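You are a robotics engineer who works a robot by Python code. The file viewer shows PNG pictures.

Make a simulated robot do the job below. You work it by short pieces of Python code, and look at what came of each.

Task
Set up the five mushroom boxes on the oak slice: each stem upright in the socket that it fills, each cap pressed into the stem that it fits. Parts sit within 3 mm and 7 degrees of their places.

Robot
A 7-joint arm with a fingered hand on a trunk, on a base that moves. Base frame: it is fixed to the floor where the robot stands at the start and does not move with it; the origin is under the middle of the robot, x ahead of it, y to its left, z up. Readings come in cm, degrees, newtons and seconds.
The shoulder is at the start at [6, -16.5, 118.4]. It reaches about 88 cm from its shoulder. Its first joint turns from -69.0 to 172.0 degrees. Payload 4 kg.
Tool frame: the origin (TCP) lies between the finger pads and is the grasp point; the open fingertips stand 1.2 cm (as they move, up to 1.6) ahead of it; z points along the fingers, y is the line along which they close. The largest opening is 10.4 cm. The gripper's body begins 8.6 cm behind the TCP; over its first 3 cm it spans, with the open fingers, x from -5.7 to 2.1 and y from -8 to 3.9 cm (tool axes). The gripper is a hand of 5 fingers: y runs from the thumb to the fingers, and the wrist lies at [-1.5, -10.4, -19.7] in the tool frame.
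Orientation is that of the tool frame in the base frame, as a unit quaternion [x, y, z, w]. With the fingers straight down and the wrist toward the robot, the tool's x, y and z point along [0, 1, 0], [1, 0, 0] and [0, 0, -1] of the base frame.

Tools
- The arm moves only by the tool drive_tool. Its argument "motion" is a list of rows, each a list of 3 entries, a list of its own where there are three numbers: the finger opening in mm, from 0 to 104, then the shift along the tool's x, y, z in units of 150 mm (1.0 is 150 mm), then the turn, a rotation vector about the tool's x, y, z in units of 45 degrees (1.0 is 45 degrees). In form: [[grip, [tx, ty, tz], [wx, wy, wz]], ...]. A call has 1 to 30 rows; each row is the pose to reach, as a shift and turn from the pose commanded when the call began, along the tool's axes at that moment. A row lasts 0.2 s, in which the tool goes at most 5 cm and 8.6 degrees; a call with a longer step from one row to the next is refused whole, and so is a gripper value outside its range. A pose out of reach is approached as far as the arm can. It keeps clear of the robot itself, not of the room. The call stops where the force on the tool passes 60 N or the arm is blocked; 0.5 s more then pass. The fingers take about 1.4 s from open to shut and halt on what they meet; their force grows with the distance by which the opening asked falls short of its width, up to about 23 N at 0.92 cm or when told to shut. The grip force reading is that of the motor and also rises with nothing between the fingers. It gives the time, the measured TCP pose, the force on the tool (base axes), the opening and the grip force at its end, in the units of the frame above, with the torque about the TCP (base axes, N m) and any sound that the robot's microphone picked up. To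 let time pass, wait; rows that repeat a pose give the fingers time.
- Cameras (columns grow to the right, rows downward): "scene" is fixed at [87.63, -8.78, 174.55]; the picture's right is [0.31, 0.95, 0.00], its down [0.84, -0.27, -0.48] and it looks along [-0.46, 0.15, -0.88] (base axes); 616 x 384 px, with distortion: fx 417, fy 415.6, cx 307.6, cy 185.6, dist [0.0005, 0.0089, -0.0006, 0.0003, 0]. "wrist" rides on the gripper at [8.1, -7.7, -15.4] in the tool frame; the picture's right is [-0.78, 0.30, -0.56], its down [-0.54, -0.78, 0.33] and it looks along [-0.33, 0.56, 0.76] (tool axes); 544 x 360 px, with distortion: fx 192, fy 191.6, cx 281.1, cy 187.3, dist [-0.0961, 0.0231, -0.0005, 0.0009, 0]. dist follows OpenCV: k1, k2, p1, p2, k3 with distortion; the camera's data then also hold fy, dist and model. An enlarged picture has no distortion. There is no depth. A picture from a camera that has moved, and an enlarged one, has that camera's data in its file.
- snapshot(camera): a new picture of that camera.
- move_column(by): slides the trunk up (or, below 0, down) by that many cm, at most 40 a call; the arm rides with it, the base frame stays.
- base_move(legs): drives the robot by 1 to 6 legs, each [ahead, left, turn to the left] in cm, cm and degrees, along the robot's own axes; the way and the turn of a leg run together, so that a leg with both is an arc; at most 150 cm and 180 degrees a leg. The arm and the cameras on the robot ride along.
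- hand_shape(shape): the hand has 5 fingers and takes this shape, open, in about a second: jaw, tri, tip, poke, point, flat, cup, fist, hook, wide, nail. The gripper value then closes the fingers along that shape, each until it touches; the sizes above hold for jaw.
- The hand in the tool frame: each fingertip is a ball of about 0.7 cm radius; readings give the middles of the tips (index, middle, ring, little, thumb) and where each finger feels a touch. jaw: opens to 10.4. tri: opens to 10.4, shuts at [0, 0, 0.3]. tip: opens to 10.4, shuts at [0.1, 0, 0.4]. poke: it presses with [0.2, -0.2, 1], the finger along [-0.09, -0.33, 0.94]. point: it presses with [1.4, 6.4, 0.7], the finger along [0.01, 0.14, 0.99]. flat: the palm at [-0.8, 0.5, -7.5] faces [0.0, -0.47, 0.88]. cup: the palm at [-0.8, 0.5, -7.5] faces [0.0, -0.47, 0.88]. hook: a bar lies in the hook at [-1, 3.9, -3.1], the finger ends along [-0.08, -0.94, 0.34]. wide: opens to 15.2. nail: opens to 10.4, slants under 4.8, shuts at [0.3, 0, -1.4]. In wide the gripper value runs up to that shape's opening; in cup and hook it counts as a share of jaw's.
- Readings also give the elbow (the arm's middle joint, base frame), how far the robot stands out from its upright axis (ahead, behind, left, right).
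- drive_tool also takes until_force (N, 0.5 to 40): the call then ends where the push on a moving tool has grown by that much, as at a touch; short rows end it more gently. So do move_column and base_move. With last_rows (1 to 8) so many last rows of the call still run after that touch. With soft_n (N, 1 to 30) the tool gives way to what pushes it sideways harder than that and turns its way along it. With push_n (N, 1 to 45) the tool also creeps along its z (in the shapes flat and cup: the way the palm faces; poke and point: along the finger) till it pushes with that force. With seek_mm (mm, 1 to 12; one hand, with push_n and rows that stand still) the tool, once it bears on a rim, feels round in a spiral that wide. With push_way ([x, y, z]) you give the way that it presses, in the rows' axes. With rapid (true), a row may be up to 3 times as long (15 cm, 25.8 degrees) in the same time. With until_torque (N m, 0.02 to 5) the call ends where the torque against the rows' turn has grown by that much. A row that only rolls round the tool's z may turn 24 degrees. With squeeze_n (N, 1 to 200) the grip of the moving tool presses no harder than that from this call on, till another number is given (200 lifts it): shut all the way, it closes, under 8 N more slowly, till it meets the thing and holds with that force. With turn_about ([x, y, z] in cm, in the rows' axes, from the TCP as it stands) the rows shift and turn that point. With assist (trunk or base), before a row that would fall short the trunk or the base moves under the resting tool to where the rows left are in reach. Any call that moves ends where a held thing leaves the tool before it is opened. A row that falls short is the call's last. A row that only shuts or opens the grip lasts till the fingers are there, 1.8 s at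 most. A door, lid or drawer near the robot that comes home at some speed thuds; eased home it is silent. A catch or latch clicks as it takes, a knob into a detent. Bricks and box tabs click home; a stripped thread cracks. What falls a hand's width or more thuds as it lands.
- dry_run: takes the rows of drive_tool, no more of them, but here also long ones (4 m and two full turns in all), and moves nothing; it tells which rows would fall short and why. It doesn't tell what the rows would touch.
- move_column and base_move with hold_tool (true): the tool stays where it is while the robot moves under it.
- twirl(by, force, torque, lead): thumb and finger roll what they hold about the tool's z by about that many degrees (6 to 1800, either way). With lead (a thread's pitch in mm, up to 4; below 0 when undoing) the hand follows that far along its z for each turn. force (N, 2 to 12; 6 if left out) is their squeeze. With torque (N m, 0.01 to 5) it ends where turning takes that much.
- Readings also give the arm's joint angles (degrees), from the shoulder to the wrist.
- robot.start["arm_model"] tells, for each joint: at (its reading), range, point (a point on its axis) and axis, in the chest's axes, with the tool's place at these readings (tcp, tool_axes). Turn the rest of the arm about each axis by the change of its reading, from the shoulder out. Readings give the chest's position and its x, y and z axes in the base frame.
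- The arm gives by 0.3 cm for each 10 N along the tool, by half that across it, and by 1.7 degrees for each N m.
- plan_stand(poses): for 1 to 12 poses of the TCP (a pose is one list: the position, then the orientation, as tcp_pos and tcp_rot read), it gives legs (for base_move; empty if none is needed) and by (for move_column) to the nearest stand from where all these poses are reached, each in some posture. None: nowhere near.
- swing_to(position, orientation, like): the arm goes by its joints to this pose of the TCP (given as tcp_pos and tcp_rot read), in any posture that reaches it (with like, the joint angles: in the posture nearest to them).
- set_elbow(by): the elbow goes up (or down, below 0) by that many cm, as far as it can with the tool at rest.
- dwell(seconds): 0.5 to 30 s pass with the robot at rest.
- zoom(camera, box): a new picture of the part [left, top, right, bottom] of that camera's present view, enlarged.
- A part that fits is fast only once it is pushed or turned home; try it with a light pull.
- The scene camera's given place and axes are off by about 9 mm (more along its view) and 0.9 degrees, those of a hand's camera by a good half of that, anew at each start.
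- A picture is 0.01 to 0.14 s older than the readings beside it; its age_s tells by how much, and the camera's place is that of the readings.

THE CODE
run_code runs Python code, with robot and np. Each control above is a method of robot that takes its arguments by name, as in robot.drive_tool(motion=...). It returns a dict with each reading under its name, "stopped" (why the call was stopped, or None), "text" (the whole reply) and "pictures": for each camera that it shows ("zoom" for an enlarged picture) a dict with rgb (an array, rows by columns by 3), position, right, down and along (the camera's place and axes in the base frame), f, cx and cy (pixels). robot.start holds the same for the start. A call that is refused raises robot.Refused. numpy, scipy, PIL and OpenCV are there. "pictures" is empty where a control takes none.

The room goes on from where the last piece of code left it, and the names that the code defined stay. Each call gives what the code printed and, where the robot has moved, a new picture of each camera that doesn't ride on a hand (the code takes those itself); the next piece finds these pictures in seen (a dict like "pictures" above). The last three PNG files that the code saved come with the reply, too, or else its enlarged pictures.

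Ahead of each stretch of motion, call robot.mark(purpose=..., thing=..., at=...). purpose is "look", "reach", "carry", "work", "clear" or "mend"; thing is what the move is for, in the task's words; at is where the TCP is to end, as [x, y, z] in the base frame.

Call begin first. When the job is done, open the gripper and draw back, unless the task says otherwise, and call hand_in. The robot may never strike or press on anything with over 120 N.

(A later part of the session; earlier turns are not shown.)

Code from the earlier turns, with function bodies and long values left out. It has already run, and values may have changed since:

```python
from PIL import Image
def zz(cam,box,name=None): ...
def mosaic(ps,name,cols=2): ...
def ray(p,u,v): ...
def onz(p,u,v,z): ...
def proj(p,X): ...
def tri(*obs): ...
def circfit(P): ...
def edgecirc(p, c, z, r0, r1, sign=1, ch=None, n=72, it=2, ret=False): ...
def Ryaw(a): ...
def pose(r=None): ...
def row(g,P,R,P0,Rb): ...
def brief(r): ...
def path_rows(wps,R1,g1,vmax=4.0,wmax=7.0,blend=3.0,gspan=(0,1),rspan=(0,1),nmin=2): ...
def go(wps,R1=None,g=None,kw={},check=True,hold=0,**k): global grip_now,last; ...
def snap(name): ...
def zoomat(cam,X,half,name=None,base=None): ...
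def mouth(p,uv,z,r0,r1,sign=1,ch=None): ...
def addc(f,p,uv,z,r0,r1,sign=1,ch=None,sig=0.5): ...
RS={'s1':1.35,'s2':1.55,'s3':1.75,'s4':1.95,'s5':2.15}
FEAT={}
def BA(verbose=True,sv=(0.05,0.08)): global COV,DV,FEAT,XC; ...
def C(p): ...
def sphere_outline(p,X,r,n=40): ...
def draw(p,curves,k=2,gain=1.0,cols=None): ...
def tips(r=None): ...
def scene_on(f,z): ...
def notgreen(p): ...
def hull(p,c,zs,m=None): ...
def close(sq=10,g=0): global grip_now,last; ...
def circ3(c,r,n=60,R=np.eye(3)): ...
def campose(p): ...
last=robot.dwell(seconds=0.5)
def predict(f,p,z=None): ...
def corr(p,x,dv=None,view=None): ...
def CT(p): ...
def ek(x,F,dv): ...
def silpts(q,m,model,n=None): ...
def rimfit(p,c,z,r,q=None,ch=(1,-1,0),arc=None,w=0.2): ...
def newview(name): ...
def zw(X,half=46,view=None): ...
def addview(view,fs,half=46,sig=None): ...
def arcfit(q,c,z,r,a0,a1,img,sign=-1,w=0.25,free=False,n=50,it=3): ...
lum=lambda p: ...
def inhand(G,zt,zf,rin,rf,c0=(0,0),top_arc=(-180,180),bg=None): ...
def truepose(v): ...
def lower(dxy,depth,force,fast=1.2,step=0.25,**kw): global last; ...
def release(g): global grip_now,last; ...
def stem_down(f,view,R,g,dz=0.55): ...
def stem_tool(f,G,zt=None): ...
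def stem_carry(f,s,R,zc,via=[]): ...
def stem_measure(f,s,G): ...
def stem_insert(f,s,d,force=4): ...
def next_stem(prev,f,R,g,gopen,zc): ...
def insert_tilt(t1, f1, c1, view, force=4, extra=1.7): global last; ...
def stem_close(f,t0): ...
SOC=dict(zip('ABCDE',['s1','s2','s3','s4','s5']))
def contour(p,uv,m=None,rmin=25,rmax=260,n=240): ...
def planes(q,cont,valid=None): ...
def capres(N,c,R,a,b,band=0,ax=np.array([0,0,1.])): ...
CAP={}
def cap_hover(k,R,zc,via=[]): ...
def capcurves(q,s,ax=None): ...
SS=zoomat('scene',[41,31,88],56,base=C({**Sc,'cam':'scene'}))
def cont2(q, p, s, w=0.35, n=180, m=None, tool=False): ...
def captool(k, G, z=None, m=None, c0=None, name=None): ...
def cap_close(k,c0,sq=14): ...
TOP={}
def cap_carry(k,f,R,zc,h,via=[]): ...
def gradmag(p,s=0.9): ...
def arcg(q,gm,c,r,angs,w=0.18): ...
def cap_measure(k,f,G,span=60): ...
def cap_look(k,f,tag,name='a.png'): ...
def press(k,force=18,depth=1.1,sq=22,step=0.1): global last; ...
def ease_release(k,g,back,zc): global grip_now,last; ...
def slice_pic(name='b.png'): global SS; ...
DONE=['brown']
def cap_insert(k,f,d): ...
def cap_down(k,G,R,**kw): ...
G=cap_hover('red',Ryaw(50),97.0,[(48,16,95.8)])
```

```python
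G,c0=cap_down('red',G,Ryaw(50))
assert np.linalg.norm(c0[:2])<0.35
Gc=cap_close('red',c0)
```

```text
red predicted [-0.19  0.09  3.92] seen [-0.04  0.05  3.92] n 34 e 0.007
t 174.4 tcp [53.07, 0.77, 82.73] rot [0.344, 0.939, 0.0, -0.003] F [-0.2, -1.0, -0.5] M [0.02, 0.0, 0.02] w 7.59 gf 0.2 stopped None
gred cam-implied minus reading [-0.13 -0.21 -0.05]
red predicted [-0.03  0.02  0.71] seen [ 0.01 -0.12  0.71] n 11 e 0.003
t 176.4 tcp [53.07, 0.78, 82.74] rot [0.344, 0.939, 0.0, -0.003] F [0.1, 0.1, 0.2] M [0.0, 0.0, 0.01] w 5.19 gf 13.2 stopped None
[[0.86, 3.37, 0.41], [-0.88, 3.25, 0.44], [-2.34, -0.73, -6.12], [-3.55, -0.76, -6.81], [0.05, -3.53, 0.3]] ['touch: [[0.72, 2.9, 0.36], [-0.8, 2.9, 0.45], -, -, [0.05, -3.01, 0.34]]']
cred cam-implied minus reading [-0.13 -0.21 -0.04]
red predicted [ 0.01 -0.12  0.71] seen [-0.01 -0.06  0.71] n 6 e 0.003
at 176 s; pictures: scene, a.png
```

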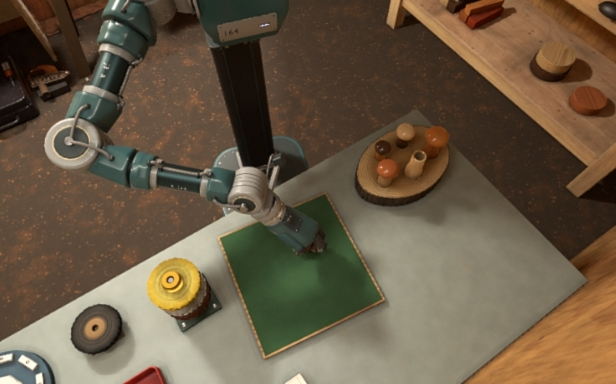

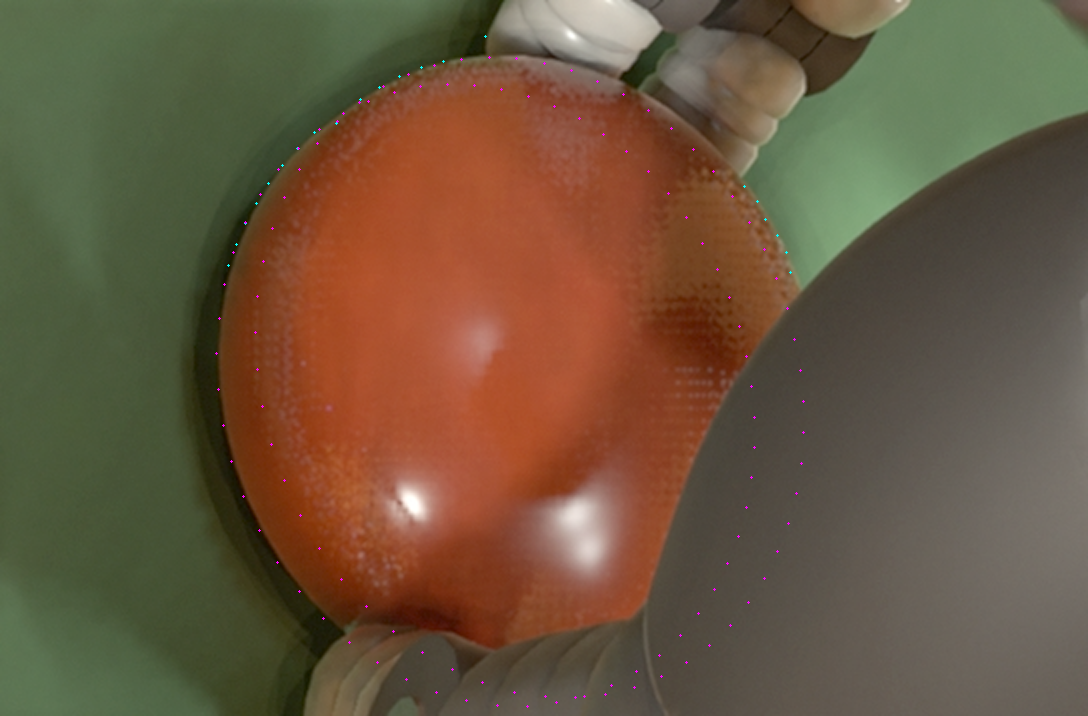

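```python
G=cap_carry('red','E',Ryaw(50),97.6,4.2,via=[(50,12,96.8)]);print(last['fingertips'])
m1,c1=cap_measure('red','E',G,span=40)
```

```text
t 180.4 tcp [44.79, 32.38, 96.52] rot [0.339, 0.941, 0.002, 0.003] F [0.6, 0.2, -0.9] M [0.01, 0.02, 0.04] w 5.06 gf 14.0 stopped None
pred cam-implied minus reading [-0.07 -0.16  0.05]
[[0.86, 3.37, 0.41], [-0.88, 3.25, 0.44], [-2.49, -0.45, -6.62], [-3.72, -0.47, -7.09], [0.05, -3.53, 0.3]]
mouth predicted [-0.06 -0.01  4.74] seen [-0.11  0.    4.74] e 0.004
socket predicted [-0.05 -0.02 12.16] seen [-0.1   0.05 12.16] e 0.006
cap lower rim [-0.01 -0.06  0.71] [-0.09 -0.07  0.71] e 0.032
move needed [ 0.1   0.05 -4.04]
at 180 s; pictures: scene, b.png
```

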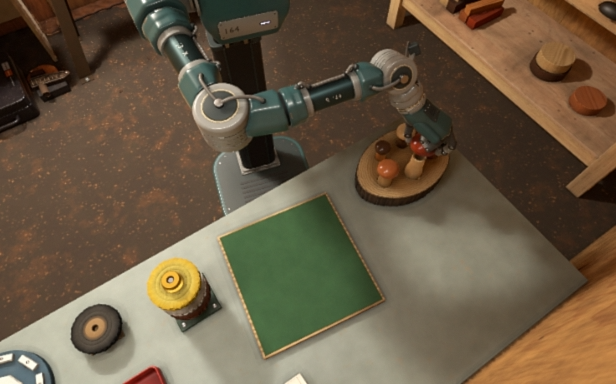

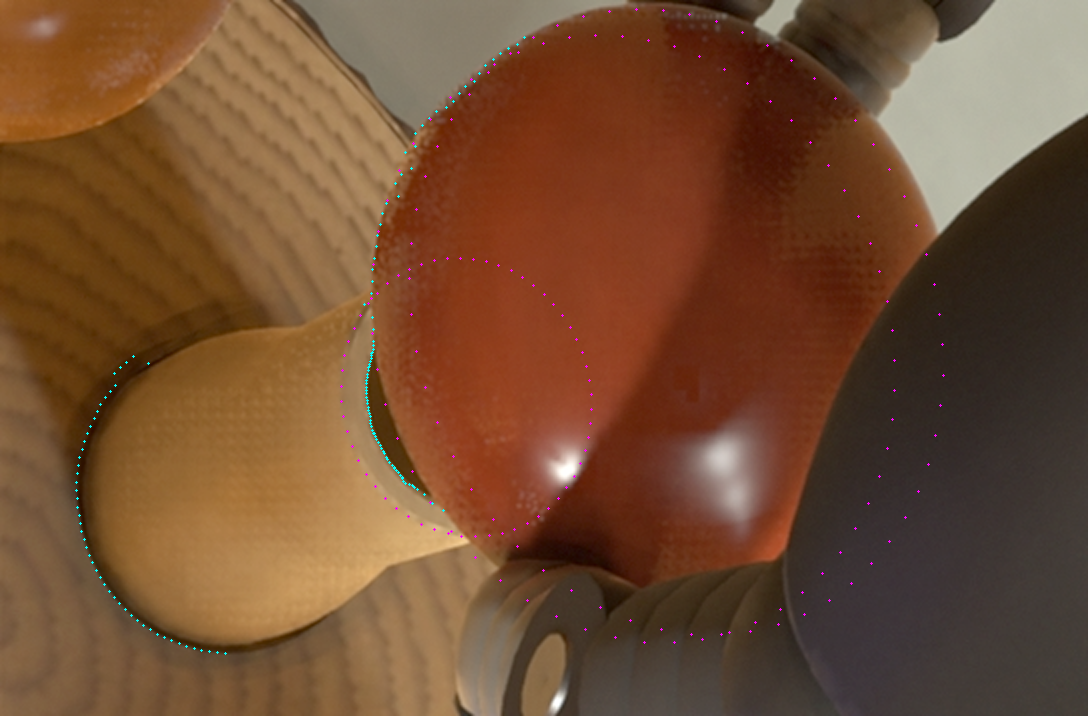

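```python
cap_insert('red','E',np.array([0.13,0.03,-4.04]))
```

```text
t 184.6 tcp [44.9, 32.33, 92.64] rot [0.339, 0.941, 0.002, 0.003] F [0.7, -0.3, 0.0] M [-0.02, 0.04, 0.0] w 5.13 gf 13.8 stopped stopped in row 18: the force on the tool changed by as much as was asked; the commanded pose now lies on the row's line, as far along as the tool got
went [ 0.11 -0.05 -3.88] ['touch: [[0.62, 2.96, 0.43], [-0.72, 2.87, 0.36], -, -, [0.11, -3.03, 0.33]]']
gap left 0.16000000000000458
t 187.2 tcp [44.79, 32.38, 92.46] rot [0.339, 0.941, 0.006, 0.004] F [0.7, 0.5, 17.4] M [-0.04, 0.01, -0.02] w 4.93 gf 22.0 stopped None
went [-0.11  0.05 -0.18]
['fingertips: [[0.84, 3.17, 0.42], [-0.79, 3.31, 0.35], [-2.49, -0.45, -6.62], [-3.72, -0.47, -7.09], [0.02, -3.32, 0.29]]', 'touch: [[0.67, 2.89, 0.25], [-0.66, 2.87, 0.37], -, -, [0.02, -2.91, 0.26]]', "joints allow a turn about the tool's z of: [50.0, -80.0]", 'heard: snap']
['touch', 'heard']
ured cam-implied minus reading [ 0.07 -0.16 -0.06]
at 187 s; pictures: scene, a.png
```

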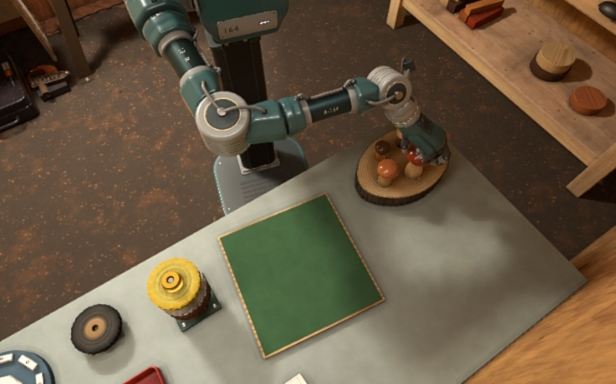

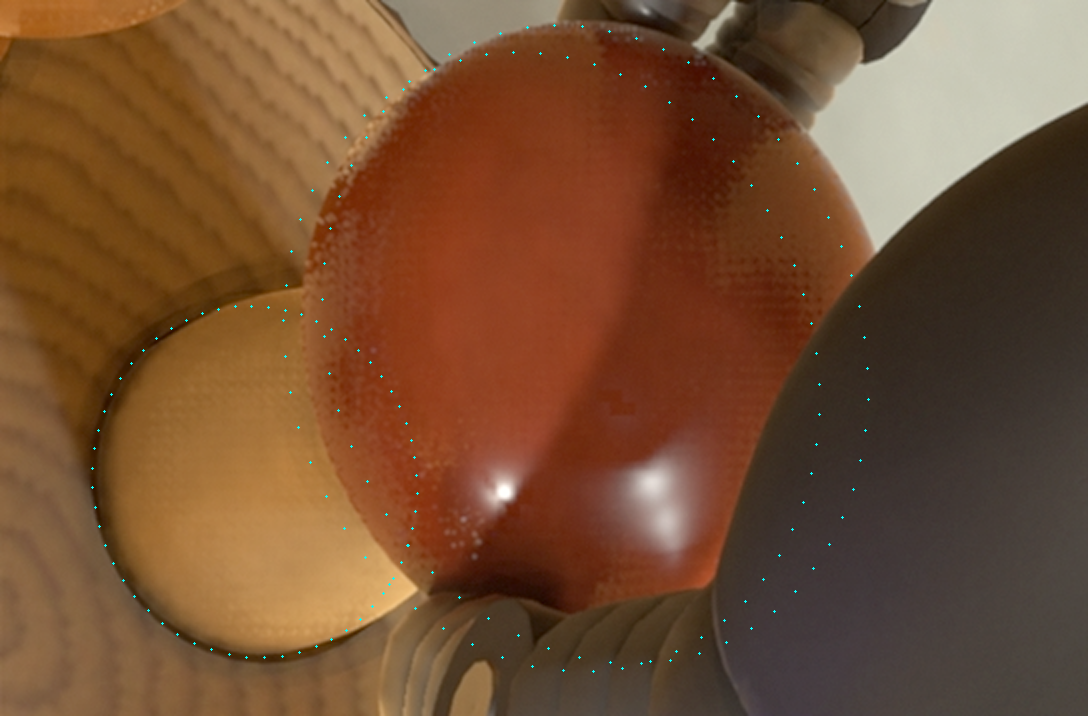

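```python
ease_release('red',72,0.85,106.0);DONE.append('red')
P=pose()[0];robot.mark(purpose='clear',thing='largest cap',at=[43.0,14.0,106.0])
go([(P[0],P[1],102),(43,14,106)],Ryaw(45),104,vmax=3.8,blend=4,gspan=(0.3,1))
slice_pic('b.png');Image.fromarray(draw(SS,[],k=2,gain=1.3)).save('c.png')
newview('end');G=zw([41,31,88],60,'end');q=C(G);cv=[]
for k,f in zip(('brown','cream','orange','big','red'),'ABCDE'):
    X=np.array([*FEAT[SOC[f]][:2],TOP[f][2]+.1]);cv+=[proj(q,circ3(X,CAP[k][3],40)),proj(q,circ3(FEAT[SOC[f]],RS[SOC[f]],30))]
Image.fromarray(draw(G,cv,k=2,gain=1.3)).save('a.png')
```

```text
t 188.9 tcp [44.78, 32.24, 92.4] rot [0.339, 0.941, 0.002, 0.002] F [0.0, 0.2, -0.2] M [0.01, -0.01, 0.04] w 7.23 gf 0.0 stopped None
t 192.1 tcp [42.97, 14.2, 105.87] rot [0.382, 0.924, -0.001, 0.0] F [-0.7, 0.6, -0.4] M [0.05, -0.01, -0.02] w 10.2 gf 0.0 stopped None
end cam-implied minus reading [-0.06 -0.1   0.04]
at 192 s; pictures: scene, b.png, c.png, a.png
```

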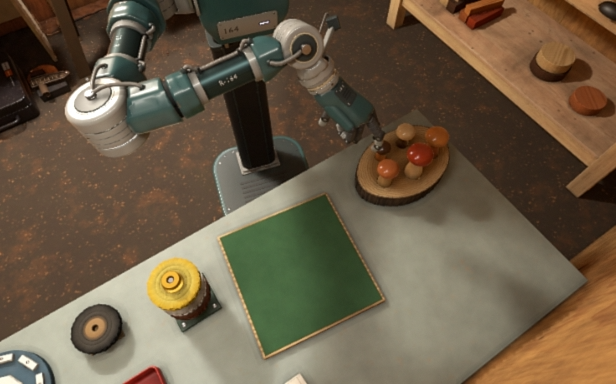

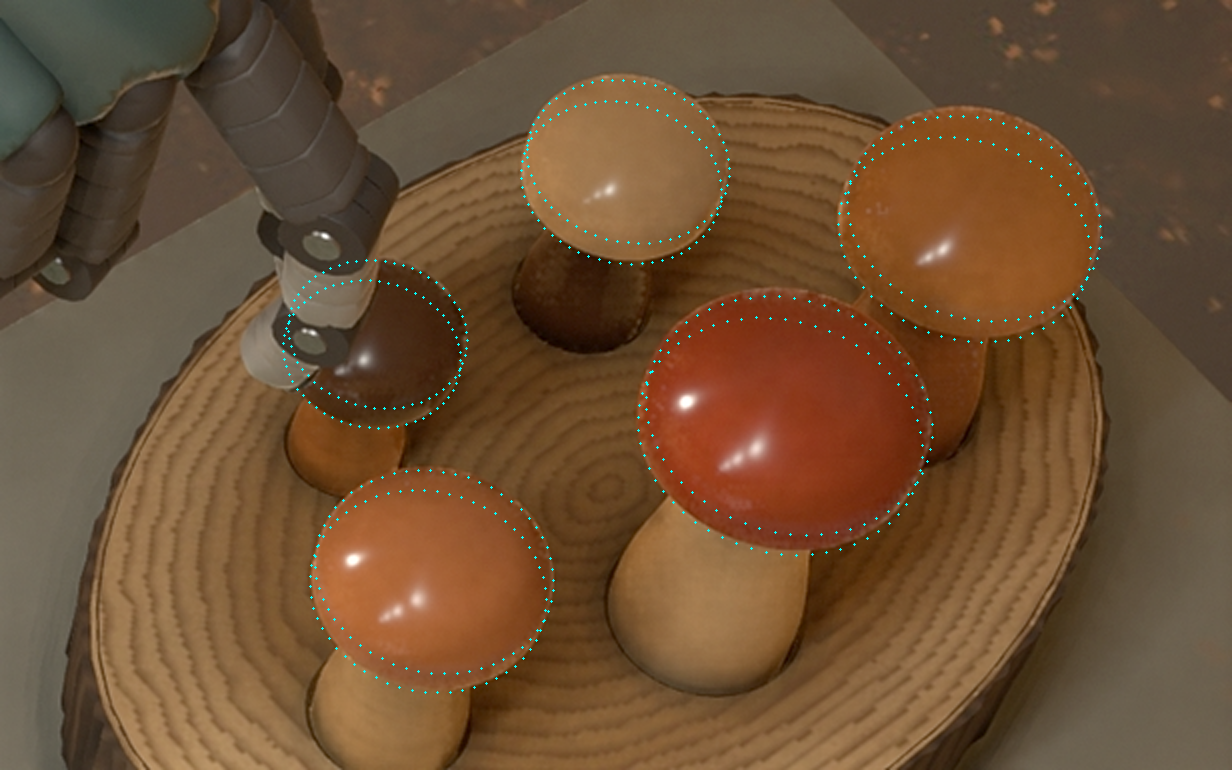

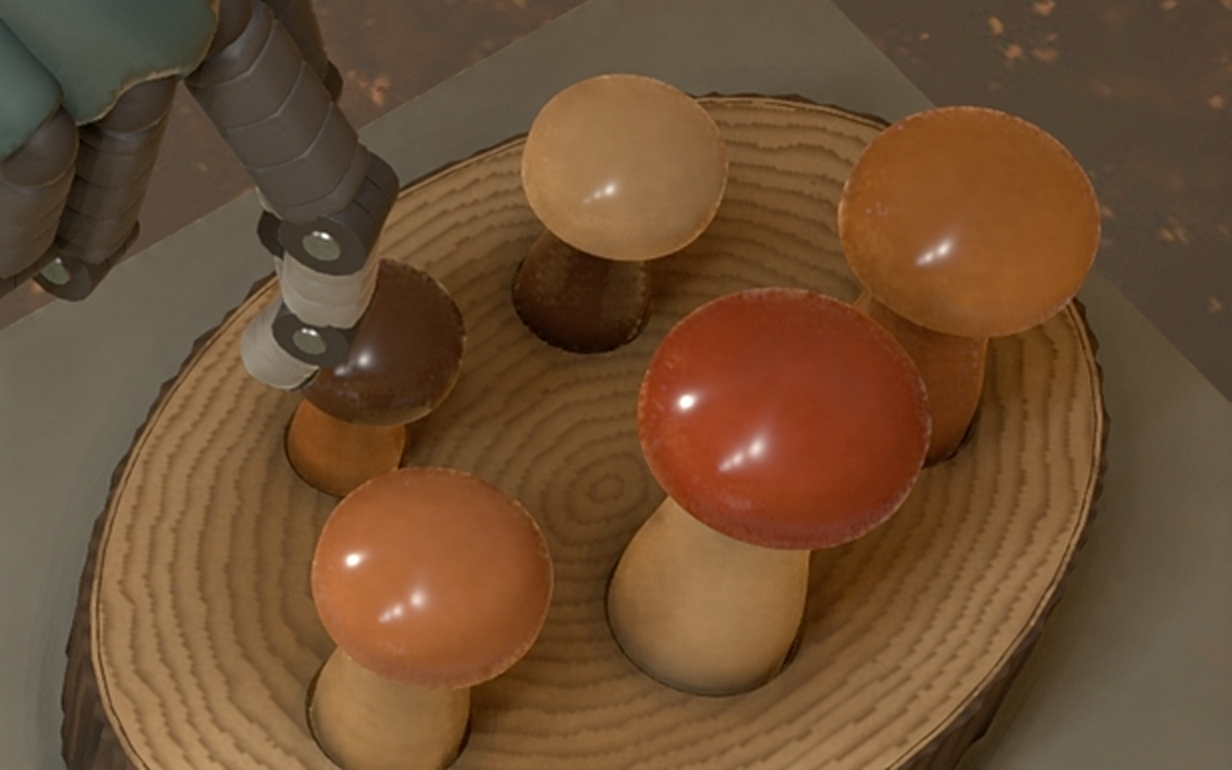

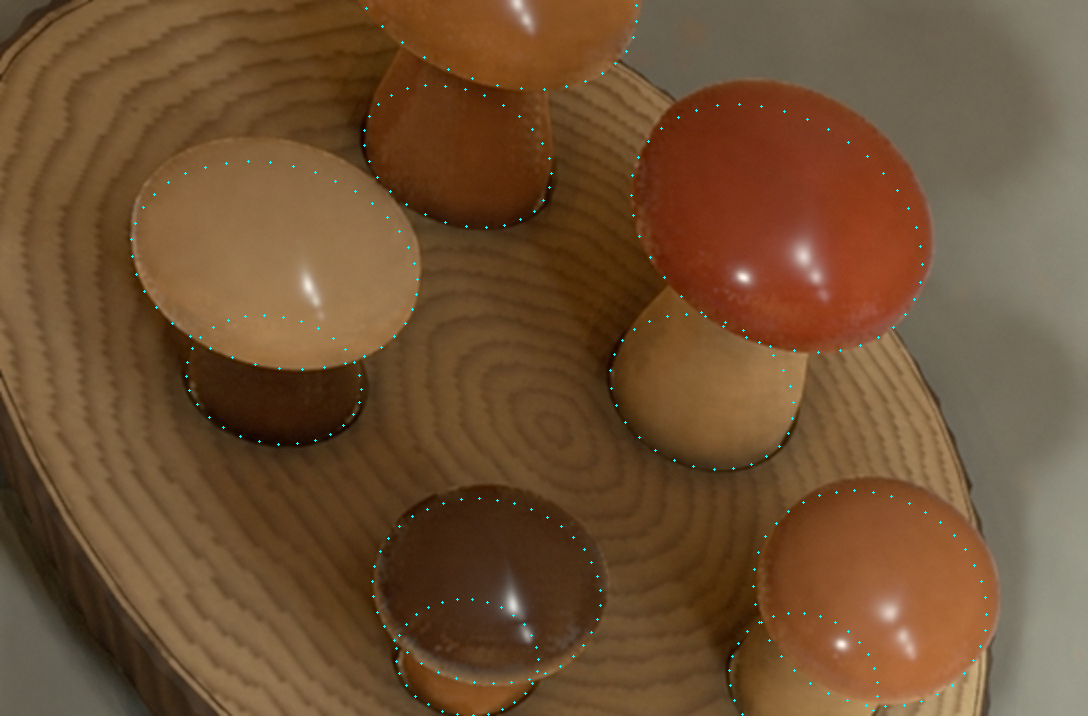

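Request:
hand_in()

```text
Handed in.
```

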